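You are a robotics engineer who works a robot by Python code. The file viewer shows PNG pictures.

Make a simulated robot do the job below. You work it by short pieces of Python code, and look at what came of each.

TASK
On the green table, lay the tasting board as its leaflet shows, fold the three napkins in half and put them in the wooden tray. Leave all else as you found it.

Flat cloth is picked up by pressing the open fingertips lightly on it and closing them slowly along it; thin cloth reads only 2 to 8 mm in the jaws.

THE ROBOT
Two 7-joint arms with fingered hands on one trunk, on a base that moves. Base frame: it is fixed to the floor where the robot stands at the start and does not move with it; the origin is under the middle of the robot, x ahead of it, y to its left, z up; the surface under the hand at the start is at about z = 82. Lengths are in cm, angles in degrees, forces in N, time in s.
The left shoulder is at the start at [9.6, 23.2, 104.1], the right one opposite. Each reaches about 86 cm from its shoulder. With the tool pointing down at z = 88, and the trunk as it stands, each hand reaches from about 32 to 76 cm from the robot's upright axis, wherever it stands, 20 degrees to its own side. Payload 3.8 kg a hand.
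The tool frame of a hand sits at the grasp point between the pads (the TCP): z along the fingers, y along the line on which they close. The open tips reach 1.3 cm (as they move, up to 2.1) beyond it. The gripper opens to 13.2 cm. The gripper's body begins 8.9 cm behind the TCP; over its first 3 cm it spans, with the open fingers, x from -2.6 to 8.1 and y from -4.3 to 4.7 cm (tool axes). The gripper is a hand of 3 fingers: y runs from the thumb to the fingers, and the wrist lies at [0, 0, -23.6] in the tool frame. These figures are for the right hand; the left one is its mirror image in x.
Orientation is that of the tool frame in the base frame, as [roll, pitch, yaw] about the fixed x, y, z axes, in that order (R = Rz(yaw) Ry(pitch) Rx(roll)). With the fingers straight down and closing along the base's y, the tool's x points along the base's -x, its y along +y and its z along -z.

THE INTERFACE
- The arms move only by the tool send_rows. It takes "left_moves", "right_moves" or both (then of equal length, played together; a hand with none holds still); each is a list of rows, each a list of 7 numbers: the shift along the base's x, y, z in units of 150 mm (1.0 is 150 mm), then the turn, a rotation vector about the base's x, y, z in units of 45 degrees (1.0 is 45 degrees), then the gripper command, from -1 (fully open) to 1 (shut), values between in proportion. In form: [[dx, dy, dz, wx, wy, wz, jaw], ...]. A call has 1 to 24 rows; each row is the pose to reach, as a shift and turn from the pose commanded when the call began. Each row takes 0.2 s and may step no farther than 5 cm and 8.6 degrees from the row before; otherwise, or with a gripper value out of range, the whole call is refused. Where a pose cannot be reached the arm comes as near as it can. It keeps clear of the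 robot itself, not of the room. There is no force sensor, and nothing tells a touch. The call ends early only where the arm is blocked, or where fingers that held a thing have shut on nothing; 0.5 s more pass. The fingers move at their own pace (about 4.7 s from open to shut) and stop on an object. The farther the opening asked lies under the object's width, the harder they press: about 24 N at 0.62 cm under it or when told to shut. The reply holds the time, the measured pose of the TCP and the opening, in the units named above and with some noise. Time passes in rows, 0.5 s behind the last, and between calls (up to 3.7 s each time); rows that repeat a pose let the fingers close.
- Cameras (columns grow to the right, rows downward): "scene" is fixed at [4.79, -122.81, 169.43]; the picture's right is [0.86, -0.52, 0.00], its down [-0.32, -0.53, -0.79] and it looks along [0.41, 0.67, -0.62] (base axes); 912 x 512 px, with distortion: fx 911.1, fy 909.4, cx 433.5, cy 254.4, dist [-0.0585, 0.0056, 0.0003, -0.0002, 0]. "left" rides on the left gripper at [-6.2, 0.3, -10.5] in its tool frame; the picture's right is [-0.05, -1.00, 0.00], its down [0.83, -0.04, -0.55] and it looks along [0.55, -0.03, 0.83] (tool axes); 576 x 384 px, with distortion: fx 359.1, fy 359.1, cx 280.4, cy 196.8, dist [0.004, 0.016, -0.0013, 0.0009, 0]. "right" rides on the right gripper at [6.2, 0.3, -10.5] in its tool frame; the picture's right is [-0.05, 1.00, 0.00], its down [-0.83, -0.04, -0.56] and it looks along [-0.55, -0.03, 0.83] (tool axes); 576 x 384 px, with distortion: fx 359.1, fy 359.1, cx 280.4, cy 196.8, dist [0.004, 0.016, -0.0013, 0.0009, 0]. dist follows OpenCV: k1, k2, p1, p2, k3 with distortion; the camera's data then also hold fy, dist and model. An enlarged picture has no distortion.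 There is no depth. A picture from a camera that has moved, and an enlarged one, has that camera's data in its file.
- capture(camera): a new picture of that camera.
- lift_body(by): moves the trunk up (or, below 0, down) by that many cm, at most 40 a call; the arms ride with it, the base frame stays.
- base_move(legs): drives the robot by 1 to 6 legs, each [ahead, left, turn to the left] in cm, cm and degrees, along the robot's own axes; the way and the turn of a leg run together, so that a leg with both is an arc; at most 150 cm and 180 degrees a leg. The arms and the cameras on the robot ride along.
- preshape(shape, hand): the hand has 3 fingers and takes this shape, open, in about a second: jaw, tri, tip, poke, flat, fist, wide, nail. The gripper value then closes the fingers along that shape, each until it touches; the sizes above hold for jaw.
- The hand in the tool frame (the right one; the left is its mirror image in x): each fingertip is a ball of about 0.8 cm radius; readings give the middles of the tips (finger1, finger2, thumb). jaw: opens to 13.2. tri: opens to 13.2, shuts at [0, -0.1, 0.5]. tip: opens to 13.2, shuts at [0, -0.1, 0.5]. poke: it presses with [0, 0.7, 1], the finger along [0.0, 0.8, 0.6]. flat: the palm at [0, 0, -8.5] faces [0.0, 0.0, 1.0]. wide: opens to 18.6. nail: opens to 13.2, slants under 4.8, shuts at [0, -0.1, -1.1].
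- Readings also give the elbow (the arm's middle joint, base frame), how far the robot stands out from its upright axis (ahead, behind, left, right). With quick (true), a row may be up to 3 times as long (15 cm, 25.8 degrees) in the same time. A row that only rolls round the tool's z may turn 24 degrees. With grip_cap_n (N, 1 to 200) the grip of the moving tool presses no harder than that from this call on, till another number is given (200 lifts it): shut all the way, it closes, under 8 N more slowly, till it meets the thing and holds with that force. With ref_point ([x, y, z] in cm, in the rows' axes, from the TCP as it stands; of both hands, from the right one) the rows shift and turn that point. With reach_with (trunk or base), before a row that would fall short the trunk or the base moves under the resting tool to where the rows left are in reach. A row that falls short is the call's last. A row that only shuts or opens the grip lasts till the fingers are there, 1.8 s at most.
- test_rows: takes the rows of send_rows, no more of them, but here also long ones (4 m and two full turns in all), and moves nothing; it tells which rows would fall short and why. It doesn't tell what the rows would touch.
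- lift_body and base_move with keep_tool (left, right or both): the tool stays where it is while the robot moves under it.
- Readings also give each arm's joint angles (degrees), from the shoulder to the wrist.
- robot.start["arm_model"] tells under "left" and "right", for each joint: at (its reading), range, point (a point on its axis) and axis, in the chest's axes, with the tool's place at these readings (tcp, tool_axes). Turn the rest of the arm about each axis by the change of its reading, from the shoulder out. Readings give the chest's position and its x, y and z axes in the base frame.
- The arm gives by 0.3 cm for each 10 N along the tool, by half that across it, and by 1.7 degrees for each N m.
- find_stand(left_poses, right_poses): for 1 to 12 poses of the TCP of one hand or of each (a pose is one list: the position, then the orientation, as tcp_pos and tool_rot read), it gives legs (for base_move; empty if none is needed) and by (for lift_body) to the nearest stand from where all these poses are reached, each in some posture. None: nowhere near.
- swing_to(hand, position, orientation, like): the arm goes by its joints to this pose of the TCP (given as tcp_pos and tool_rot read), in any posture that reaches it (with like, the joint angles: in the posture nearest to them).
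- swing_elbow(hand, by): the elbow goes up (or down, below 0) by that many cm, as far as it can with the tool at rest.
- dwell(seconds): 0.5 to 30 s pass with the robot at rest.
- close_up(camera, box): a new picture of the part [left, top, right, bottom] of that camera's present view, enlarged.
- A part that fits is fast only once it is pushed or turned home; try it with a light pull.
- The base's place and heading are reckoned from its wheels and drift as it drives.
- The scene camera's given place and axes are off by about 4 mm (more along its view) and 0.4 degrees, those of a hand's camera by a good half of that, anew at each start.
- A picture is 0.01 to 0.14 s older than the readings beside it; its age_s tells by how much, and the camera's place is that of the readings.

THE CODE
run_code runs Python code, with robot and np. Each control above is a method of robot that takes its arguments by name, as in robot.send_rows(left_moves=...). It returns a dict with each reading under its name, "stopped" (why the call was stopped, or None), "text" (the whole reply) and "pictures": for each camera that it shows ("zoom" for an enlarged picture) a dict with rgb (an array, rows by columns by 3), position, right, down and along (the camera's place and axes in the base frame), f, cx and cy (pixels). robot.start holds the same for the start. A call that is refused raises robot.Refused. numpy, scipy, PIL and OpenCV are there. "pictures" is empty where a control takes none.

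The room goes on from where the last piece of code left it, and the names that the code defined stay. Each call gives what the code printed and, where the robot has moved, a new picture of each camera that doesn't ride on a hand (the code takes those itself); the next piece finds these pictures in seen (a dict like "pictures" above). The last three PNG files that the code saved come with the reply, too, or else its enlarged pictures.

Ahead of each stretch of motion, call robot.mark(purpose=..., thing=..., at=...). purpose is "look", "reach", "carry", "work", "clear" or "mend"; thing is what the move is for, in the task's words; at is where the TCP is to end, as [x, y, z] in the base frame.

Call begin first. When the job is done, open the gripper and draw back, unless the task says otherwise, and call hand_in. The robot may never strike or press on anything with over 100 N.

Request:
begin()

```text
The code runs in /workdir/runs/start0.
time: 0.0
left_tcp_pos: [43.26, 6.54, 99.3]
left_tool_rot: [179.7, -0.5, 179.8]
left_finger_gap: 13.2
left_shape: jaw
left_fingertips: [[-1.2, 7.4, 0.49], [1.21, 7.29, 0.47], [0.01, -7.39, 0.39]]
left_joint angles: [141.7, 58.0, -76.3, 105.7, -61.8, 97.0, -9.1]
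left_elbow: [36.29, 35.08, 118.08]
right_tcp_pos: [35.23, -26.05, 105.37]
right_tool_rot: [179.6, -0.1, 179.7]
right_finger_gap: 13.2
right_shape: jaw
right_fingertips: [[1.21, 7.37, 0.44], [-1.16, 7.39, 0.51], [-0.03, -7.52, 0.39]]
right_joint angles: [161.1, 95.7, -88.2, 121.0, 130.2, -107.1, -26.1]
right_elbow: [20.81, -50.1, 118.3]
trunk travel left (down, up): [-32.8, 15.4]
robot x, y, heading: [0.02, 0.21, 0.0]
stands out: [52.0, 28.0, 41.0, 57.0]
chest position: [5.06, -0.02, 102.76]
chest axes: [[0.8594, 0.0, -0.5113], [0.0, 1.0, 0.0], [0.5113, 0.0, 0.8594]]
at 0 s; pictures: scene
```

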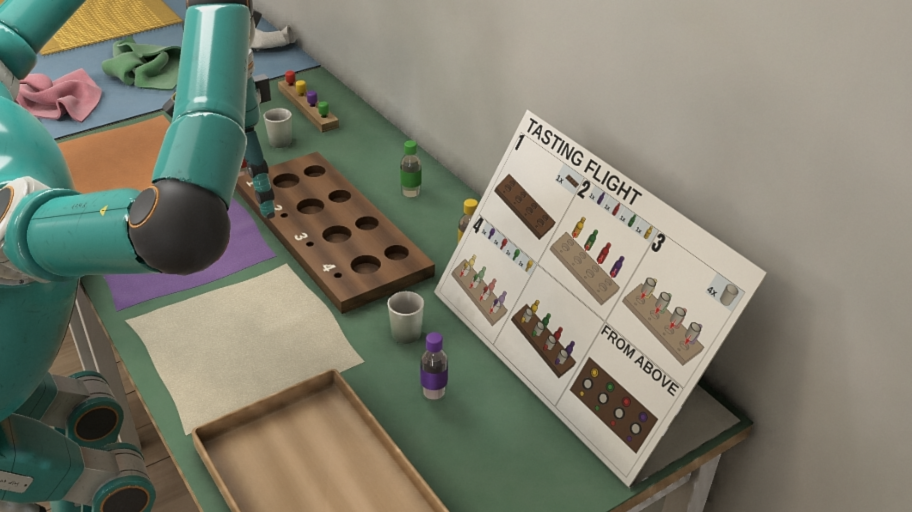

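```python
from PIL import Image
import json
print(robot.start.keys())
print(robot.start['arm_model'])
def save(p,name,scale=1):
    im=Image.fromarray(np.asarray(p['rgb']).astype(np.uint8))
    if scale!=1: im=im.resize((int(im.width*scale),int(im.height*scale)),Image.LANCZOS)
    im.save(name)
def meta(p): return {k:v for k,v in p.items() if k!='rgb'}
r=robot.close_up(camera='scene',box=[430,100,780,490]); p=r['pictures']['zoom']; print(meta(p),p['rgb'].shape); save(p,'z1.png')
r=robot.capture(camera='left'); pl0=r['pictures']['left']; print(meta(pl0)); save(pl0,'l0.png',1.6)
r=robot.capture(camera='right'); pr0=r['pictures']['right']; print(meta(pr0)); save(pr0,'r0.png',1.6)
print(meta(robot.start['pictures']['scene']))
```

```text
dict_keys(['stopped', 'text', 'time', 'left_tcp_pos', 'left_tool_rot', 'left_finger_gap', 'left_shape', 'left_fingertips', 'left_joint angles', 'left_elbow', 'right_tcp_pos', 'right_tool_rot', 'right_finger_gap', 'right_shape', 'right_fingertips', 'right_joint angles', 'right_elbow', 'trunk travel left (down, up)', 'robot x, y, heading', 'stands out', 'chest position', 'chest axes', 'pictures', 'arm_model'])
{'left': {'at': [141.73, 58.02, -76.34, 105.71, -61.81, 97.02, -9.13], 'range': [[-66.0, 170.0], [-23.0, 147.0], [-147.0, 147.0], [2.0, 144.0], [-164.0, 164.0], [-115.0, 115.0], [-172.0, 172.0]], 'point': [[2.0, 17.39, 0.0], [3.26, 23.21, 3.48], [7.8, 27.56, 10.84], [18.99, 35.05, 29.18], [21.19, 26.27, 33.37], [22.67, 6.41, 36.97], [25.45, 6.44, 32.22]], 'axis': [[0.0, -0.9553, -0.2955], [-0.7851, -0.183, 0.5917], [-0.4686, -0.4491, -0.7607], [0.8585, -0.0287, -0.512], [-0.0734, 0.9813, -0.1781], [0.8528, 0.1544, 0.4989], [-0.5042, -0.0055, 0.8636]], 'slides': [False, False, False, False, False, False, False], 'tcp': [34.59, 6.54, 16.56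], 'tool_axes': [[-0.8636, 0.0043, -0.5042], [0.0009, 1.0, 0.0069], [0.5042, 0.0055, -0.8636]]}, 'right': {'at': [161.1, 95.66, -88.2, 121.01, 130.18, -107.08, -26.06], 'range': [[-66.0, 170.0], [-23.0, 147.0], [-147.0, 147.0], [2.0, 144.0], [-164.0, 164.0], [-115.0, 115.0], [-172.0, 172.0]], 'point': [[2.0, -17.39, 0.0], [2.66, -23.12, 3.79], [3.29, -31.63, 8.34], [5.6, -50.11, 21.43], [8.23, -43.49, 28.41], [12.54, -26.2, 38.0], [15.34, -26.17, 33.27]], 'axis': [[0.0, -0.9553, 0.2955], [0.9461, -0.0957, -0.3094], [0.0648, -0.8802, 0.4702], [-0.9556, 0.081, 0.2833], [0.213, 0.8544, 0.4741], [0.7721, -0.4445, 0.4542], [0.5098, 0.0064, -0.8603]], 'slides': [False, False, False, False, False, False, False], 'tcp': [24.59, -26.05, 17.67], 'tool_axes': [[-0.8603, 0.0058, -0.5097], [0.0017, 1.0, 0.0085], [0.5098, 0.0064, -0.8603]]}}
{'position': array([   4.79, -122.81,  169.43]), 'right': array([ 0.8568, -0.5156,  0.    ]), 'down': array([-0.3191, -0.5303, -0.7855]), 'along': array([ 0.405 ,  0.673 , -0.6189]), 'f': 1184.1, 'cx': 275.5, 'cy': 203.2, 'age_s': 0.079} (514, 912, 3)
{'position': array([ 49.54,   6.78, 109.81]), 'right': array([ 0.0471, -0.9989, -0.0059]), 'down': array([-0.8264, -0.0423,  0.5615]), 'along': array([-0.5612, -0.0216, -0.8274]), 'f': 359.1, 'cx': 280.4, 'cy': 196.8, 'fy': 359.1, 'dist': array([ 0.004 ,  0.016 , -0.0013,  0.0009,  0.    ]), 'model': 'radial', 'age_s': 0.048}
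{'position': array([ 29.03, -25.77, 115.9 ]), 'right': array([0.0583, 0.9983, 0.0061]), 'down': array([ 0.8311, -0.0519,  0.5536]), 'along': array([ 0.553 , -0.0272, -0.8328]), 'f': 359.1, 'cx': 280.4, 'cy': 196.8, 'fy': 359.1, 'dist': array([ 0.004 ,  0.016 , -0.0013,  0.0009,  0.    ]), 'model': 'radial', 'age_s': 0.038}
{'position': array([   4.79, -122.81,  169.43]), 'right': array([ 0.8568, -0.5156,  0.    ]), 'down': array([-0.3191, -0.5303, -0.7855]), 'along': array([ 0.405 ,  0.673 , -0.6189]), 'f': 911.1, 'cx': 433.5, 'cy': 254.4, 'fy': 909.4, 'dist': array([-0.0585,  0.0056,  0.0003, -0.0002,  0.    ]), 'model': 'radial', 'age_s': 0.079}
at 0 s; pictures: z1.png, l0.png, r0.png
```

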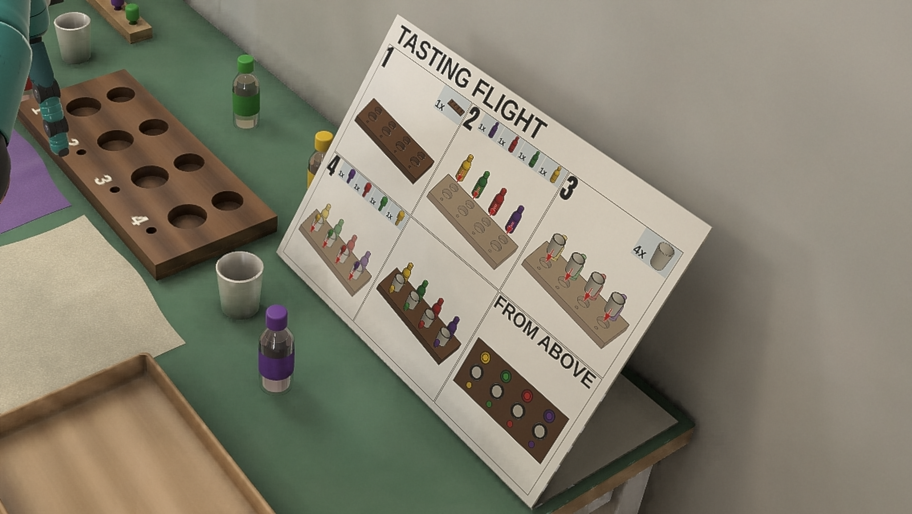

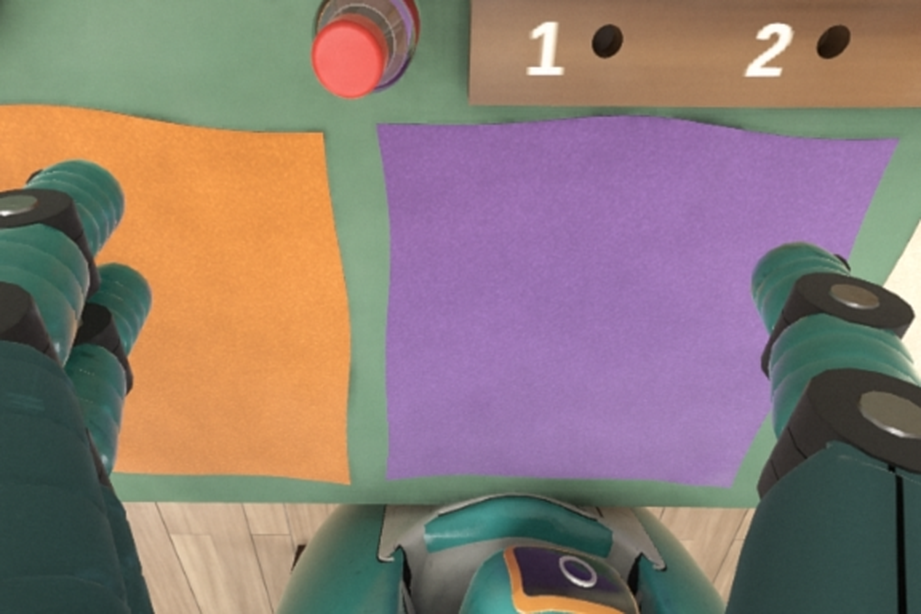

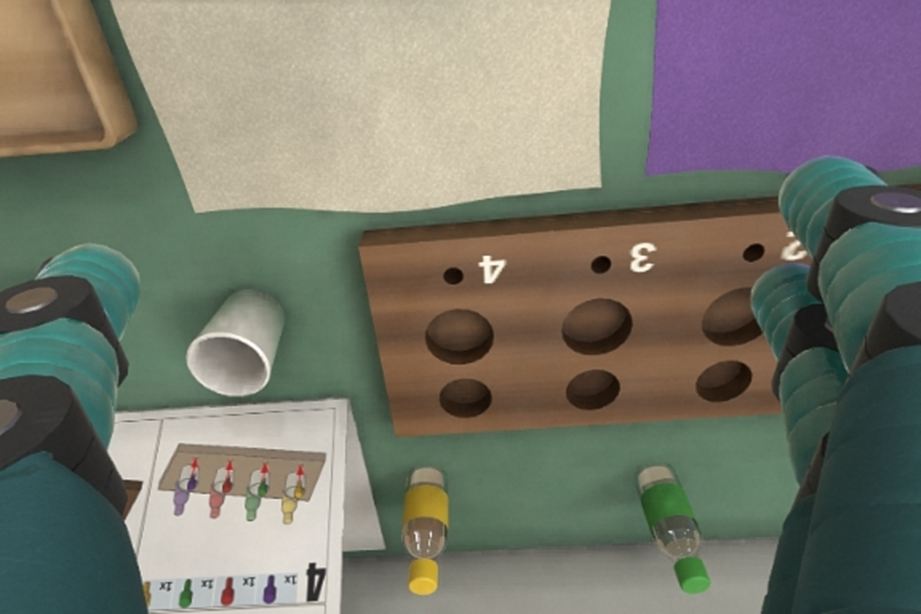

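```python
def zoom(cam,box,name,scale=1):
    r=robot.close_up(camera=cam,box=box); p=r['pictures']['zoom']; save(p,name,scale); return p
z=zoom('scene',[470,120,680,310],'z1.png',1.5)
z=zoom('scene',[430,210,610,400],'z2.png',1.5)
z=zoom('scene',[550,240,760,470],'z3.png',1.5)
```

```text
at 0 s; pictures: z1.png, z2.png, z3.png
```

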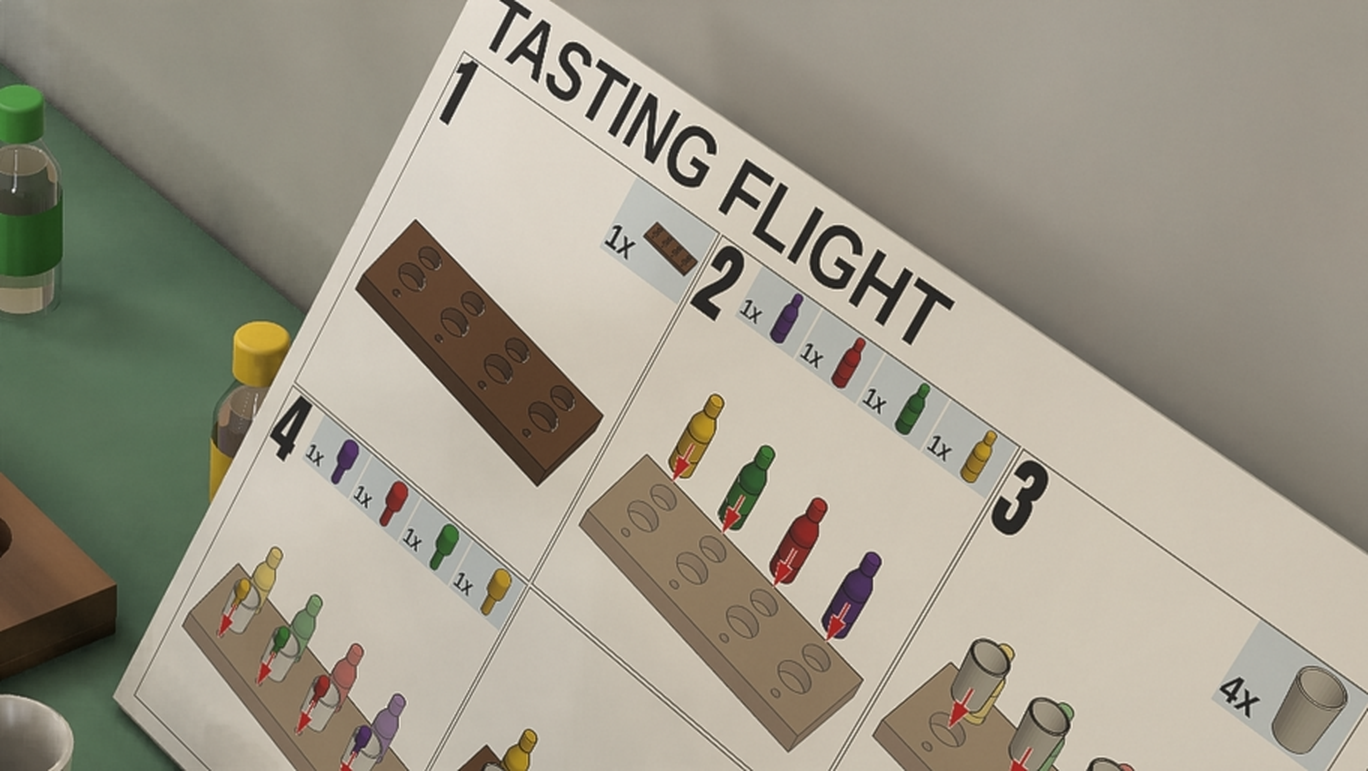

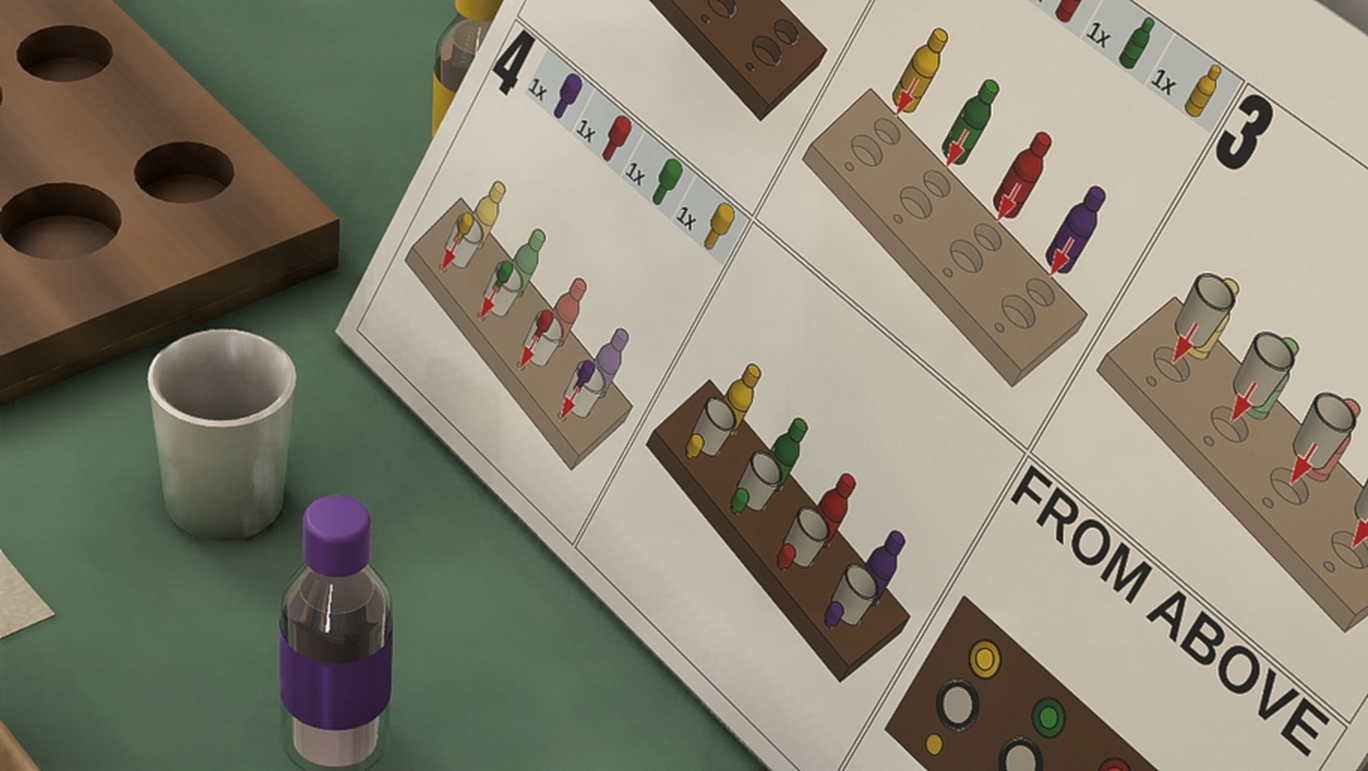

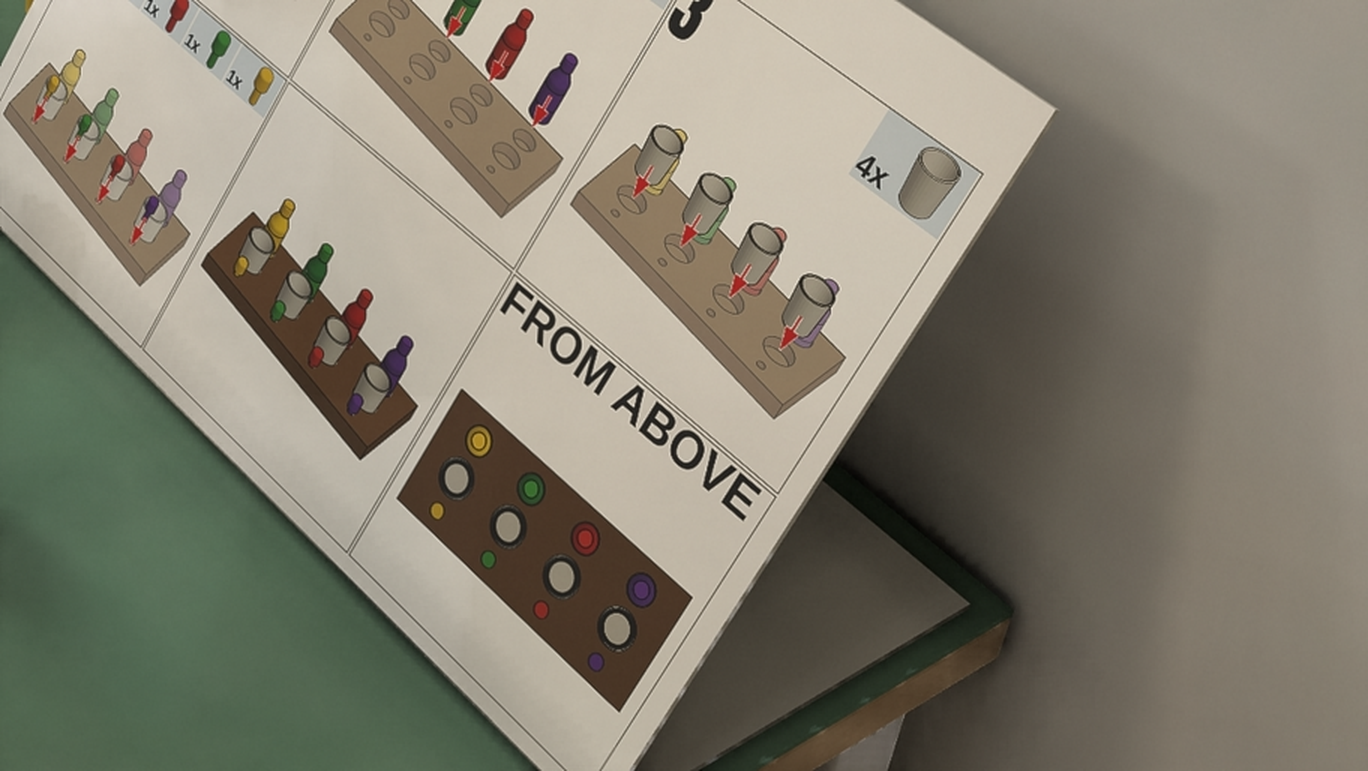

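```python
z=zoom('scene',[200,40,380,180],'z1.png',1.5)
z=zoom('scene',[200,120,500,340],'z2.png',1.5)
z=zoom('scene',[0,0,330,230],'z3.png',1.5)
```

```text
at 0 s; pictures: z1.png, z2.png, z3.png
```

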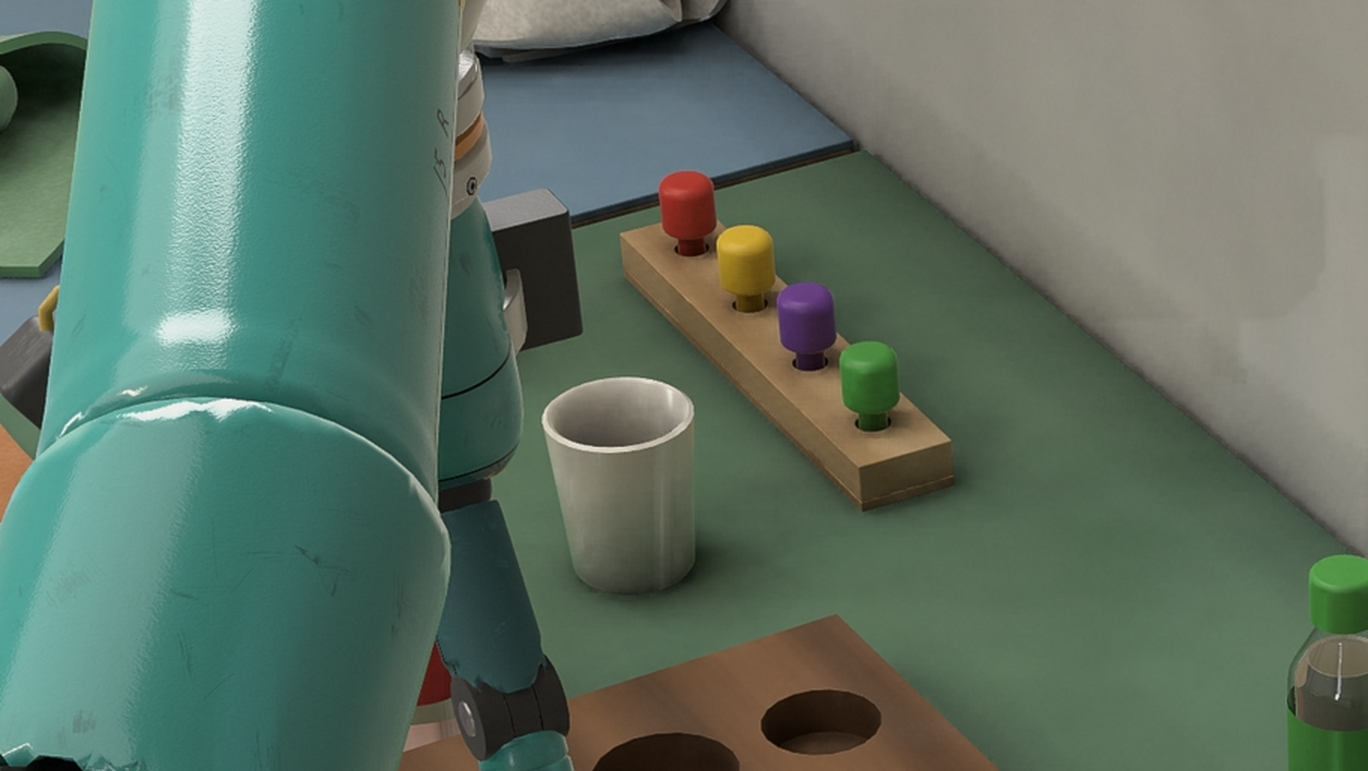

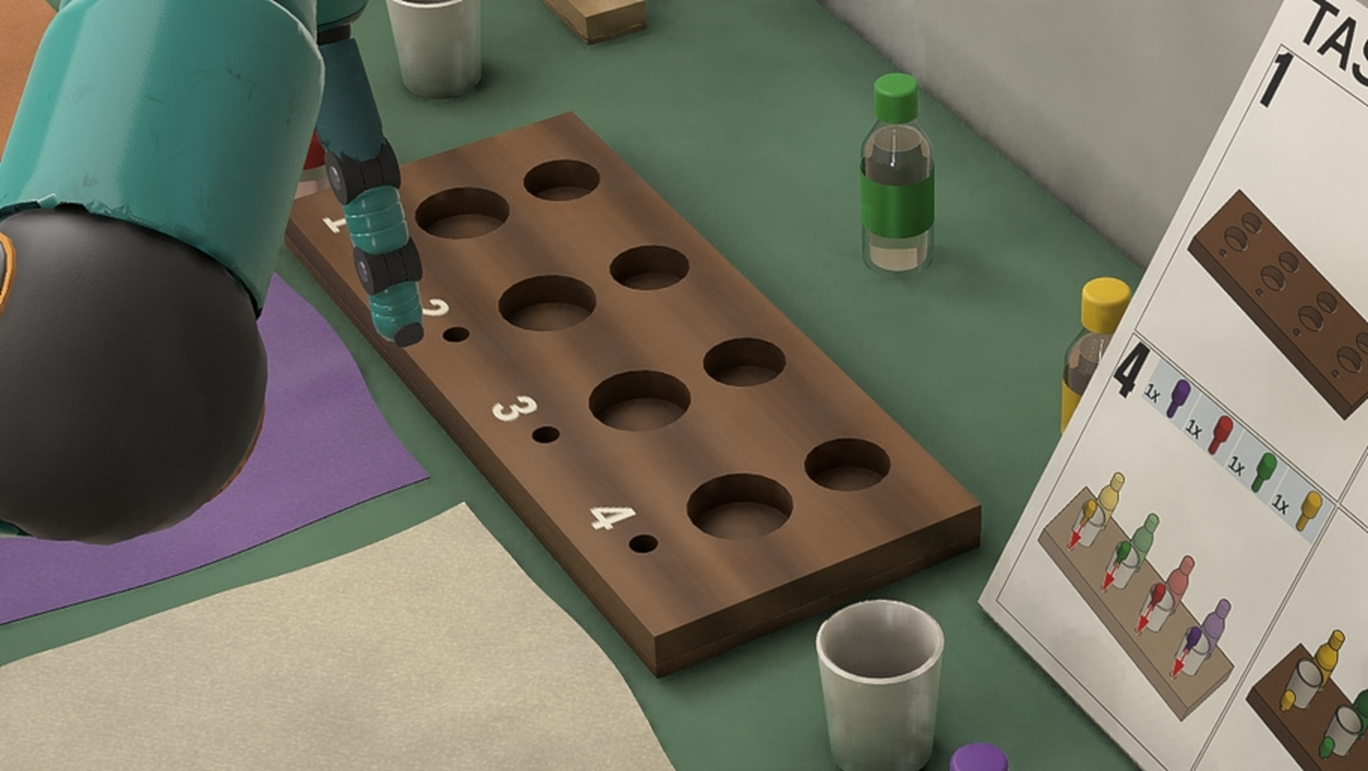

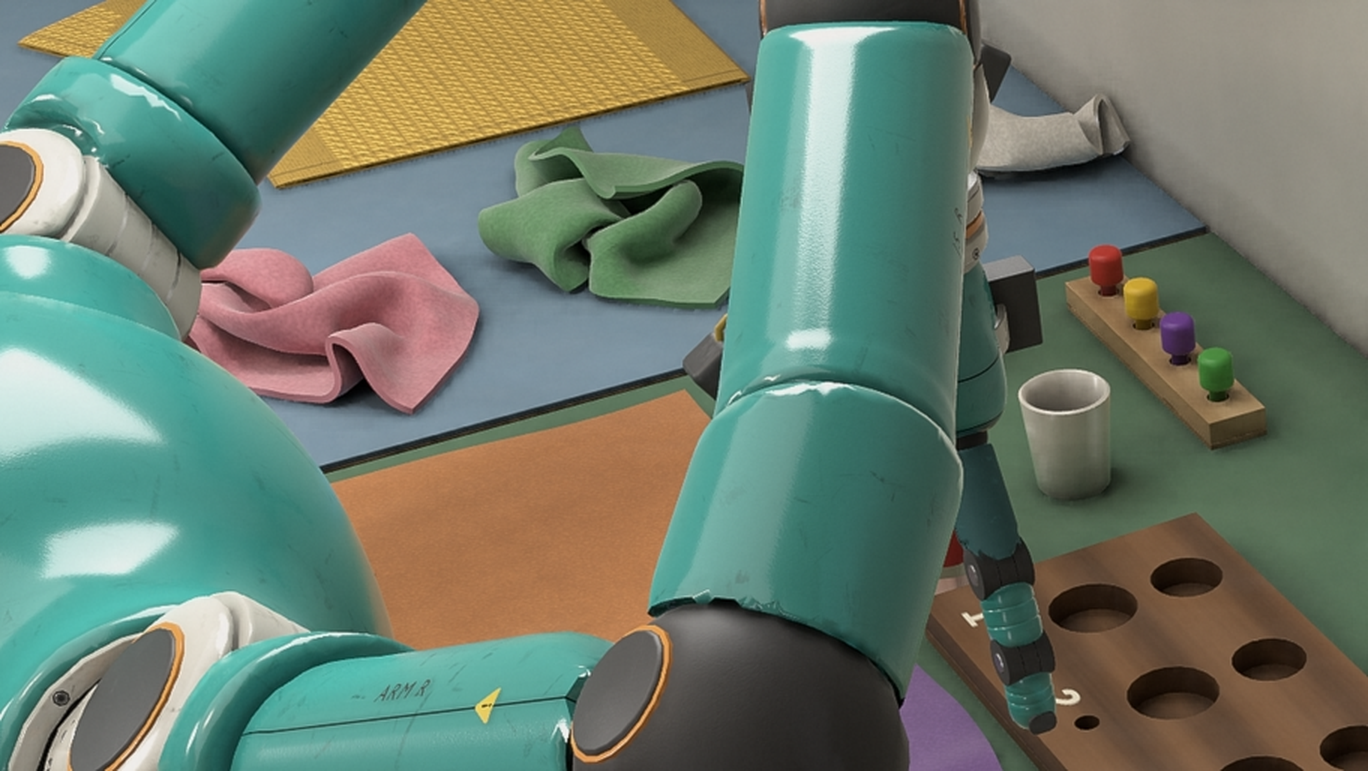

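```python
import cv2
from scipy.spatial.transform import Rotation as Rot
np.set_printoptions(precision=2,suppress=True,linewidth=150)
def camK(p):
    K=np.array([[p['f'],0,p['cx']],[0,p.get('fy',p['f']),p['cy']],[0,0,1.]])
    d=np.array(p.get('dist',np.zeros(5)),float)
    R=np.array([p['right'],p['down'],p['along']],float)
    return K,d,R,np.array(p['position'],float)
def ray(p,uv,s=1):
    K,d,R,c=camK(p)
    uv=np.array(uv,float)
    uv=(uv+0.5)/s-0.5
    n=cv2.undistortPoints(uv.reshape(1,1,2),K,d).ravel()
    v=R.T@np.array([n[0],n[1],1.]); return c,v/np.linalg.norm(v)
def onz(p,uv,z,s=1):
    c,v=ray(p,uv,s); return c+v*(z-c[2])/v[2]
def proj(p,P,s=1):
    K,d,R,c=camK(p)
    P=np.atleast_2d(np.array(P,float))
    q=(P-c)@R.T
    uv,_=cv2.projectPoints(q.reshape(-1,1,3),np.zeros(3),np.zeros(3),K,d)
    return np.squeeze((uv.reshape(-1,2)+0.5)*s-0.5)
def tri(*rays):
    A=np.zeros((3,3));b=np.zeros(3)
    for c,v in rays:
        M=np.eye(3)-np.outer(v,v);A+=M;b+=M@c
    X=np.linalg.solve(A,b)
    return X,[float(np.linalg.norm(np.cross(X-c,v))) for c,v in rays]
S0=robot.start['pictures']['scene']
zb=zoom('scene',[200,120,500,340],'z2.png',1.5)
# triangulate board features
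for n,a,b in [('peg4',(643,544),(453,276)),('peg3',(546,435),(601,265)),('peg2',(456,334),(753,253)),('cup4',(740,507),(459,336)),('cup3',(640,401),(597,326)),('b4',(847,464),(465,398)),('b3',(744,362),(593,389)),('b2',(649,267),(724,381)),('cornerFR',(656,636),(360,246)),('cornerBR',(981,506),(395,436)),('napk corner',(464,502),(601,187)),('purple corner',(429,478),(646,175)),('ycap',(1106,291),(424,579)),('gcap',(896,85),(694,577)),('cuprim',(880,640),(229,363))]:
    print(n,*tri(ray(zb,a,1.5),ray(pr0,b,1.6)))
print('peg2 left',tri(ray(zb,(456,334),1.5),ray(pl0,(833,42),1.6)))
print('purple left',tri(ray(zb,(429,478),1.5),ray(pl0,(898,140),1.6)))
for n,uv in [('purpleBL',(376,124)),('purpleBR',(898,140)),('purpleFL',(387,479)),('purpleFR',(731,487)),('orBR',(323,132)),('orFR',(350,485)),('edge',(370,504))]:
    print(n,onz(pl0,uv,82,1.6))
for n,uv in [('white',(126,320)),('white',(287,264)),('white',(363,361)),('white',(186,434)),('tray',(193,431)),('tray',(334,370)),('purplebottle',(434,392)),('cupA',(406,332)),('cupB',(280,140)),('greenb',(411,191)),('leaf',(435,291)),('leaf',(629,486)),('table',(753,423)),('table',(323,66)),('holder',(323,131))]:
    print(n,onz(S0,uv,82))
```

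```text
peg4 [ 46.7  -26.41  83.85] [0.5356365685615313, 0.5356365685615282]
peg3 [ 46.55 -17.05  83.64] [0.5880586790101989, 0.5880586790102024]
peg2 [46.35 -7.61 83.47] [0.6255491369647278, 0.6255491369647197]
cup4 [ 51.37 -26.29  83.91] [0.5395959026581635, 0.5395959026581608]
cup3 [ 51.17 -17.    83.77] [0.5860653331175357, 0.5860653331175365]
b4 [ 56.7  -26.17  84.14] [0.5981220016607655, 0.5981220016607423]
b3 [ 56.44 -16.98  84.06] [0.643158754210768, 0.6431587542107735]
b2 [56.12 -7.88 84.16] [0.7057664924631167, 0.7057664924631285]
cornerFR [ 44.44 -32.01  83.74] [0.40616577842142687, 0.4061657784214312]
cornerBR [ 60.22 -31.67  84.13] [0.5999823426682692, 0.59998234266825]
napk corner [ 42.44 -16.79  81.17] [0.5033974928166595, 0.5033974928166581]
purple corner [ 41.97 -13.93  80.79] [0.5170519316130435, 0.5170519316130429]
ycap [ 67.39 -29.82  91.6 ] [0.4368665211202382, 0.43686652112023705]
gcap [ 67.9  -10.71  91.84] [0.49187406709595133, 0.4918740670959348]
cuprim [ 50.15 -40.61  87.47] [0.40733450855674713, 0.40733450855674797]
peg2 left (array([45.82, -8.75, 83.89]), [0.3643915843938442, 0.3643915843938457])
purple left (array([ 41.41, -15.15,  81.53]), [0.3259388219459739, 0.3259388219459626])
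purpleBL [41.51 10.05 82.  ]
purpleBR [ 41.85 -14.88  82.  ]
purpleFL [16.07  9.87 82.  ]
purpleFR [ 16.6  -15.16  82.  ]
orBR [41.   12.61 82.  ]
orFR [15.26 12.6  82.  ]
edge [13.17 11.19 82.  ]
white [ 16.52 -18.08  82.  ]
white [ 41.54 -18.2   82.  ]
white [ 41.82 -42.8   82.  ]
white [ 16.9  -42.87  82.  ]
tray [ 17.82 -42.85  82.  ]
tray [ 37.71 -42.31  82.  ]
purplebottle [ 47.11 -52.62  82.  ]
cupA [ 49.64 -40.82  82.  ]
cupB [55.34 16.28 82.  ]
greenb [ 67.73 -10.8   82.  ]
leaf [ 57.69 -35.34  82.  ]
leaf [ 58.97 -77.43  82.  ]
table [ 78.83 -78.14  82.  ]
table [75.23 39.54 82.  ]
holder [63.57 15.1  82.  ]
at 0 s; pictures: z2.png
```

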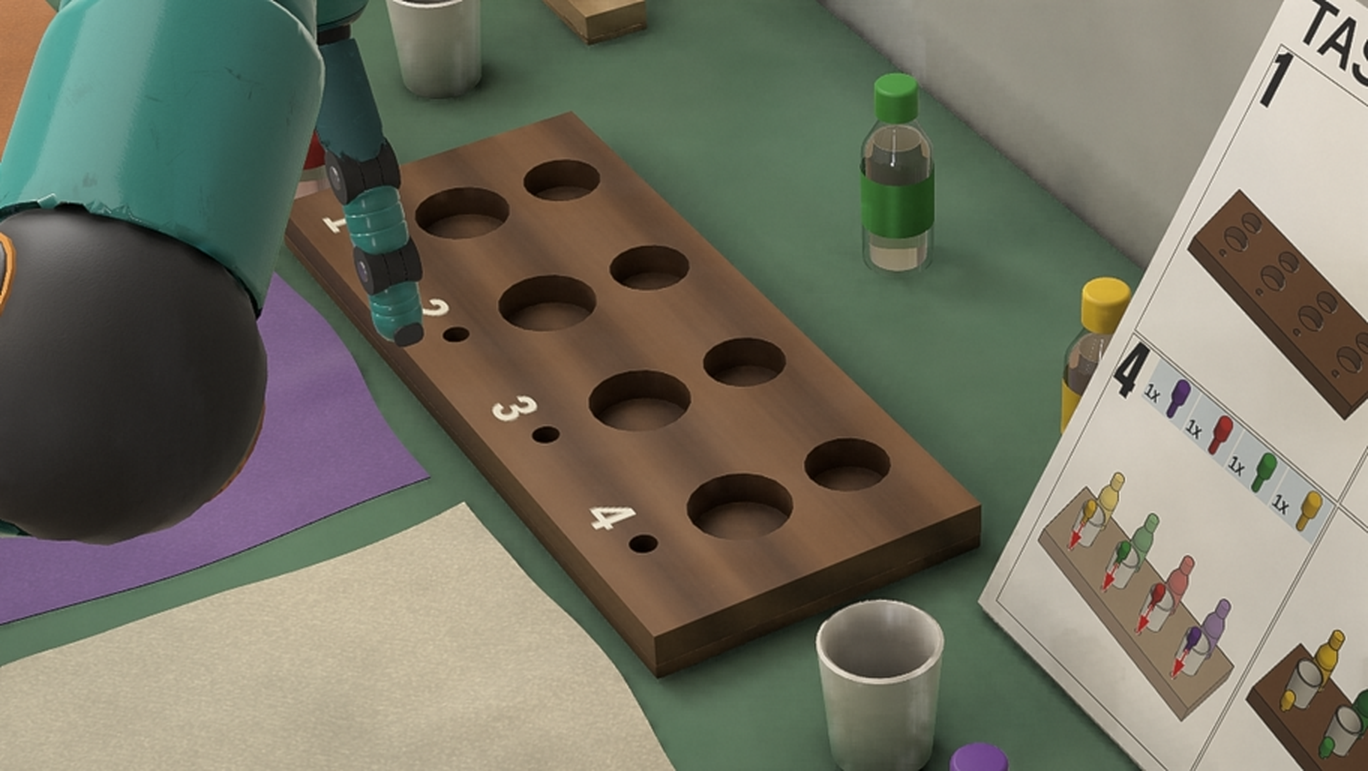

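```python
def ony(p,uv,y,s=1):
    c,v=ray(p,uv,s); return c+v*(y-c[1])/v[1]
def onx(p,uv,x,s=1):
    c,v=ray(p,uv,s); return c+v*(x-c[0])/v[0]
print('leaf TL',ony(S0,(527,110),-35.0),'TR',ony(S0,(767,273),-77.2))
print('leaf BL',tri(ray(S0,(435,291)),ray(pr0,(349,399),1.6)), onz(pr0,(384,549),82,1.6))
zr1=zoom('right',[200,100,520,384],'z1.png',1.5); print(zr1['rgb'].shape)
zl1=zoom('left',[150,0,576,150],'z2.png',1.5)
zs=zoom('scene',[180,330,480,512],'z3.png',1.5)
```

```text
leaf TL [ 72.6  -35.   107.86] TR [ 73.87 -77.2  108.04]
leaf BL (array([ 58.15, -35.11,  82.16]), [0.4895579377751283, 0.4895579377751315]) [ 78.36 -34.76  82.  ]
(384, 576, 3)
at 0 s; pictures: z1.png, z2.png, z3.png
```

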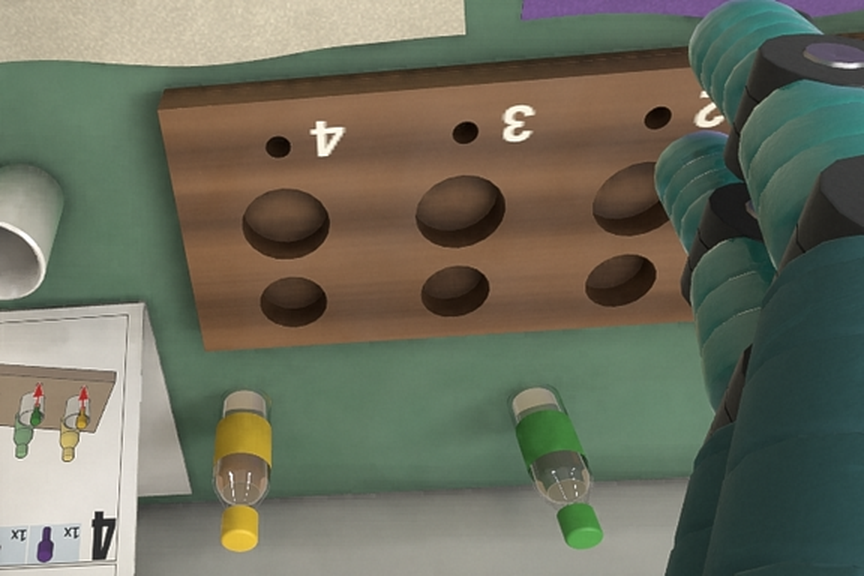

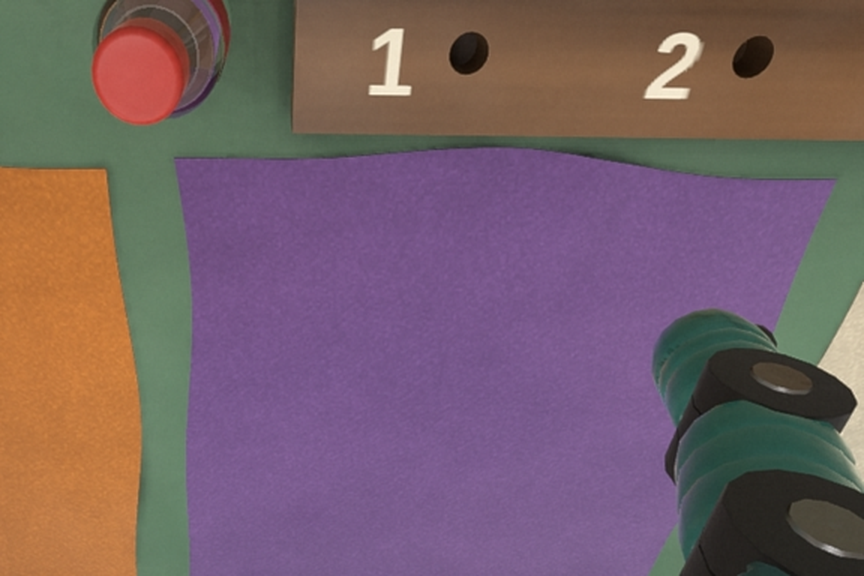

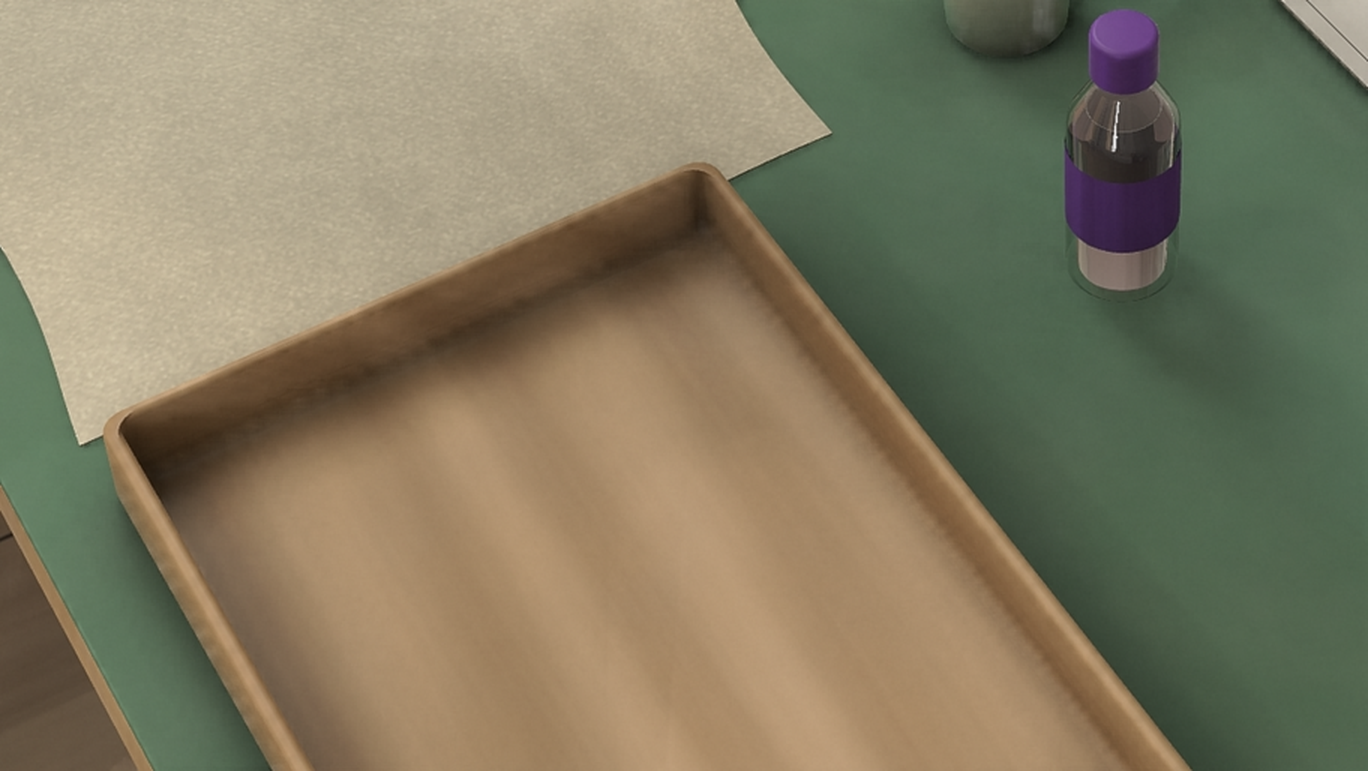

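```python
from scipy.interpolate import CubicSpline
from scipy.spatial.transform import Slerp
last=dict(robot.start)
def E(rpy): return Rot.from_euler('xyz',rpy,degrees=True)
def Y(yaw,tilt=None):
    R=E([180,0,yaw])
    if tilt is not None: R=Rot.from_rotvec(np.radians(tilt))*R
    return R
cmd={h:dict(p=np.array(last[h+'_tcp_pos'],float),R=E(last[h+'_tool_rot']),g=13.2) for h in('left','right')}
def G(gap): return float(np.clip(1-gap/6.6,-1,1))
def rows_of(h,poses):
    c=cmd[h];out=[]
    for p,R,g in poses:
        out.append([*((np.array(p)-c['p'])/15).tolist(),*(np.degrees((R*c['R'].inv()).as_rotvec())/45).tolist(),G(g)])
    return out
def test(h,poses):
    r=robot.test_rows(**{h+'_moves':rows_of(h,poses)}); return r['text']
print(test('left',[((45,10.5,91.5),Y(180),3),((45,10.5,96),Y(180),3),((56.4,-17,96),Y(180),3),((56.4,-17,92),Y(180),3)]))
print(test('left',[((64,25,88),Y(200),3),((64,35,92),Y(200),3),((46.5,-17,92),Y(200),3),((46.7,-26.4,90),Y(200),3),((46.7,-26.4,87),Y(200),3)]))
print(test('right',[((60,-27,98),Y(90),3),((67.5,-29.8,97),Y(90),3),((67.5,-29.8,91.5),Y(90),3),((56,1,96),Y(135),3),((45,10.5,96),Y(180),3),((56.4,-17,96),Y(180),3),((67.8,-10.8,96),Y(180),3),((47,-52.6,99),Y(180),3)]))
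```

```text
left hand would fall short: row 3, 4 (row 3: the arm is stretched; short by 1.4 cm and 0.0 degrees; no clear posture reaches the last pose from here; it does with the base 10.0 cm ahead and 0.0 to the left; it does with the tool turned by [-11.0, -11.0, 0.0] degrees about the base axes; with reach_with the robot looks for a place from which the rows are in reach)
left fingertips at the last pose, as now bent (base frame): [[57.6, -9.6, 91.5], [55.2, -9.6, 91.5], [56.4, -24.5, 91.6]]
left hand would fall short: row 4 (row 4: the arm is stretched; short by 0.4 cm and 0.0 degrees; another posture of the arm reaches the last pose; with reach_with the robot looks for a place from which the rows are in reach)
left fingertips at the last pose, as now bent (base frame): [[45.3, -19.0, 86.5], [43.0, -19.8, 86.5], [49.3, -33.4, 86.6]]
right hand would fall short: row 5, 6 (row 5: the arm would meet the other arm; short by 8.0 cm and 25.0 degrees; another posture of the arm reaches the last pose; with reach_with the robot looks for a place from which the rows are in reach)
right fingertips at the last pose, as now bent (base frame): [[45.8, -45.2, 98.5], [48.2, -45.2, 98.5], [47.0, -60.1, 98.6]]
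at 0 s; pictures: scene
```

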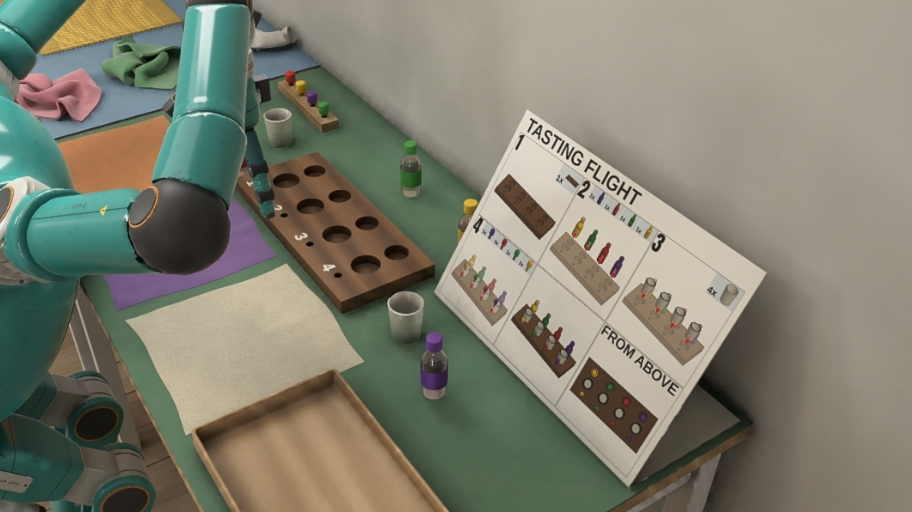

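```python
def W(p=None,R=None,g=None,v=18,t=None): return dict(p=p,R=R,g=g,v=v,t=t)
def plan(h,wps,smooth=0.4,wmax=38,start=None):
    c=start or cmd[h]; R0=c['R']
    X=[np.r_[c['p'],0,0,0,c['g']]];T=[0]
    for w in wps:
        x=X[-1].copy()
        if w['p'] is not None: x[:3]=w['p']
        if w['R'] is not None:
            R=w['R'] if isinstance(w['R'],Rot) else Y(w['R'])
            x[3:6]=np.degrees((R*R0.inv()).as_rotvec())
        if w['g'] is not None: x[6]=w['g']
        d=x-X[-1]
        t=max(np.linalg.norm(d[:3])/w['v'],np.linalg.norm(d[3:6])/wmax,abs(d[6])/2.8,w['t'] or 0,0.01)
        X.append(x);T.append(T[-1]+t)
    X=np.array(X);T=np.array(T)
    n=int(np.ceil((T[-1]+smooth)/0.2-1e-6)); T=T*(n*0.2-smooth)/T[-1]
    out=[]
    for i in range(1,n+1):
        ts=np.linspace(i*0.2-smooth,i*0.2,21)
        x=np.array([np.interp(ts,T,X[:,k]).mean() for k in range(7)])
        out.append((x[:3],Rot.from_rotvec(np.radians(x[3:6]))*R0,x[6]))
    return out
def show(r,hs=('left','right')):
    print('t',r['time'],'stopped:',r['stopped'])
    for h in hs:
        print(' ',h,r[h+'_tcp_pos'],r[h+'_tool_rot'],'gap',r[h+'_finger_gap'],'err',np.array(r[h+'_tcp_pos'])-cmd[h]['p'],'q',r[h+'_joint angles'])
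def sync(h,r=None):
    r=r or last
    cmd[h]['p']=np.array(r[h+'_tcp_pos'],float);cmd[h]['R']=E(r[h+'_tool_rot'])
def send(left=None,right=None,quiet=False,**kw):
    global last
    P={h:list(v) for h,v in(('left',left),('right',right)) if v}
    n=max(len(v) for v in P.values())
    for h in P: P[h]+=[P[h][-1]]*(n-len(P[h]))
    for i in range(0,n,24):
        a={h+'_moves':rows_of(h,P[h][i:i+24]) for h in P}
        r=robot.send_rows(**a,**kw); last=r
        for h in P:
            p,R,g=P[h][i:i+24][-1]; cmd[h]=dict(p=np.array(p),R=R,g=g)
        if r['stopped']:
            print('STOPPED',r['text'])
            for h in P: sync(h)
            break
    if not quiet: show(r,tuple(P))
    return r
def check(left=None,right=None):
    P={h:list(v) for h,v in(('left',left),('right',right)) if v}
    n=max(len(v) for v in P.values())
    for h in P: P[h]+=[P[h][-1]]*(n-len(P[h]))
    idx=np.unique(np.linspace(0,n-1,min(n,24)).round().astype(int))
    t=robot.test_rows(**{h+'_moves':rows_of(h,[P[h][i] for i in idx]) for h in P})['text']
    ok='fall short' not in t
    if not ok: print(t)
    return ok
def cap(cam,name=None,scale=1.6):
    p=robot.capture(camera=cam)['pictures'][cam]
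    if name: save(p,name,scale)
    return p
pr=plan('right',[W((52,-26,102),130),W((66.5,-28.5,98),90,5.5)])
pl=plan('left',[W((45,14,101),180),W((50,30,101),180,8.5,v=12)])
print(len(pr),len(pl))
if check(pl,pr):
    robot.mark(purpose='reach',thing='yellow bottle',at=[66.5,-28.5,98])
    r=send(pl,pr); print(r['text'])
    R1=cap('right','r.png');L1=cap('left','l.png')
```

```text
23 13
t 5.1 stopped: None
  left [50.03, 30.03, 101.0] [-179.9, -0.1, 179.8] gap 8.28 err [0.03 0.03 0.  ] q [133.3, 85.2, -74.6, 96.1, -68.9, 107.3, -46.0]
  right [66.46, -28.49, 97.94] [-179.8, 0.0, 90.0] gap 5.02 err [-0.04  0.01 -0.06] q [138.6, 55.6, -98.4, 43.7, 112.5, -99.5, 16.7]
time: 5.1
left_tcp_pos: [50.03, 30.03, 101.0]
left_tool_rot: [-179.9, -0.1, 179.8]
left_finger_gap: 8.28
left_shape: jaw
left_fingertips: [[-1.21, 4.95, 0.57], [1.22, 4.99, 0.52], [-0.01, -5.1, 0.38]]
left_joint angles: [133.3, 85.2, -74.6, 96.1, -68.9, 107.3, -46.0]
left_elbow: [27.99, 47.7, 114.79]
right_tcp_pos: [66.46, -28.49, 97.94]
right_tool_rot: [-179.8, 0.0, 90.0]
right_finger_gap: 5.02
right_shape: jaw
right_fingertips: [[1.26, 3.22, 0.52], [-1.25, 3.22, 0.48], [-0.01, -3.34, 0.47]]
right_joint angles: [138.6, 55.6, -98.4, 43.7, 112.5, -99.5, 16.7]
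right_elbow: [37.81, -34.2, 115.7]
left joints allow a turn about the tool's z of: [130.0, -220.0]
right joints allow a turn about the tool's z of: [160.0, -190.0]
trunk travel left (down, up): [-32.8, 15.4]
robot x, y, heading: [0.02, 0.21, 0.0]
stands out: [73.0, 28.0, 55.0, 42.0]
chest position: [5.09, -0.0, 102.83]
chest axes: [[0.8599, 0.0, -0.5105], [0.0, 1.0, 0.0], [0.5105, 0.0, 0.8599]]
at 5 s; pictures: scene, r.png, l.png
```

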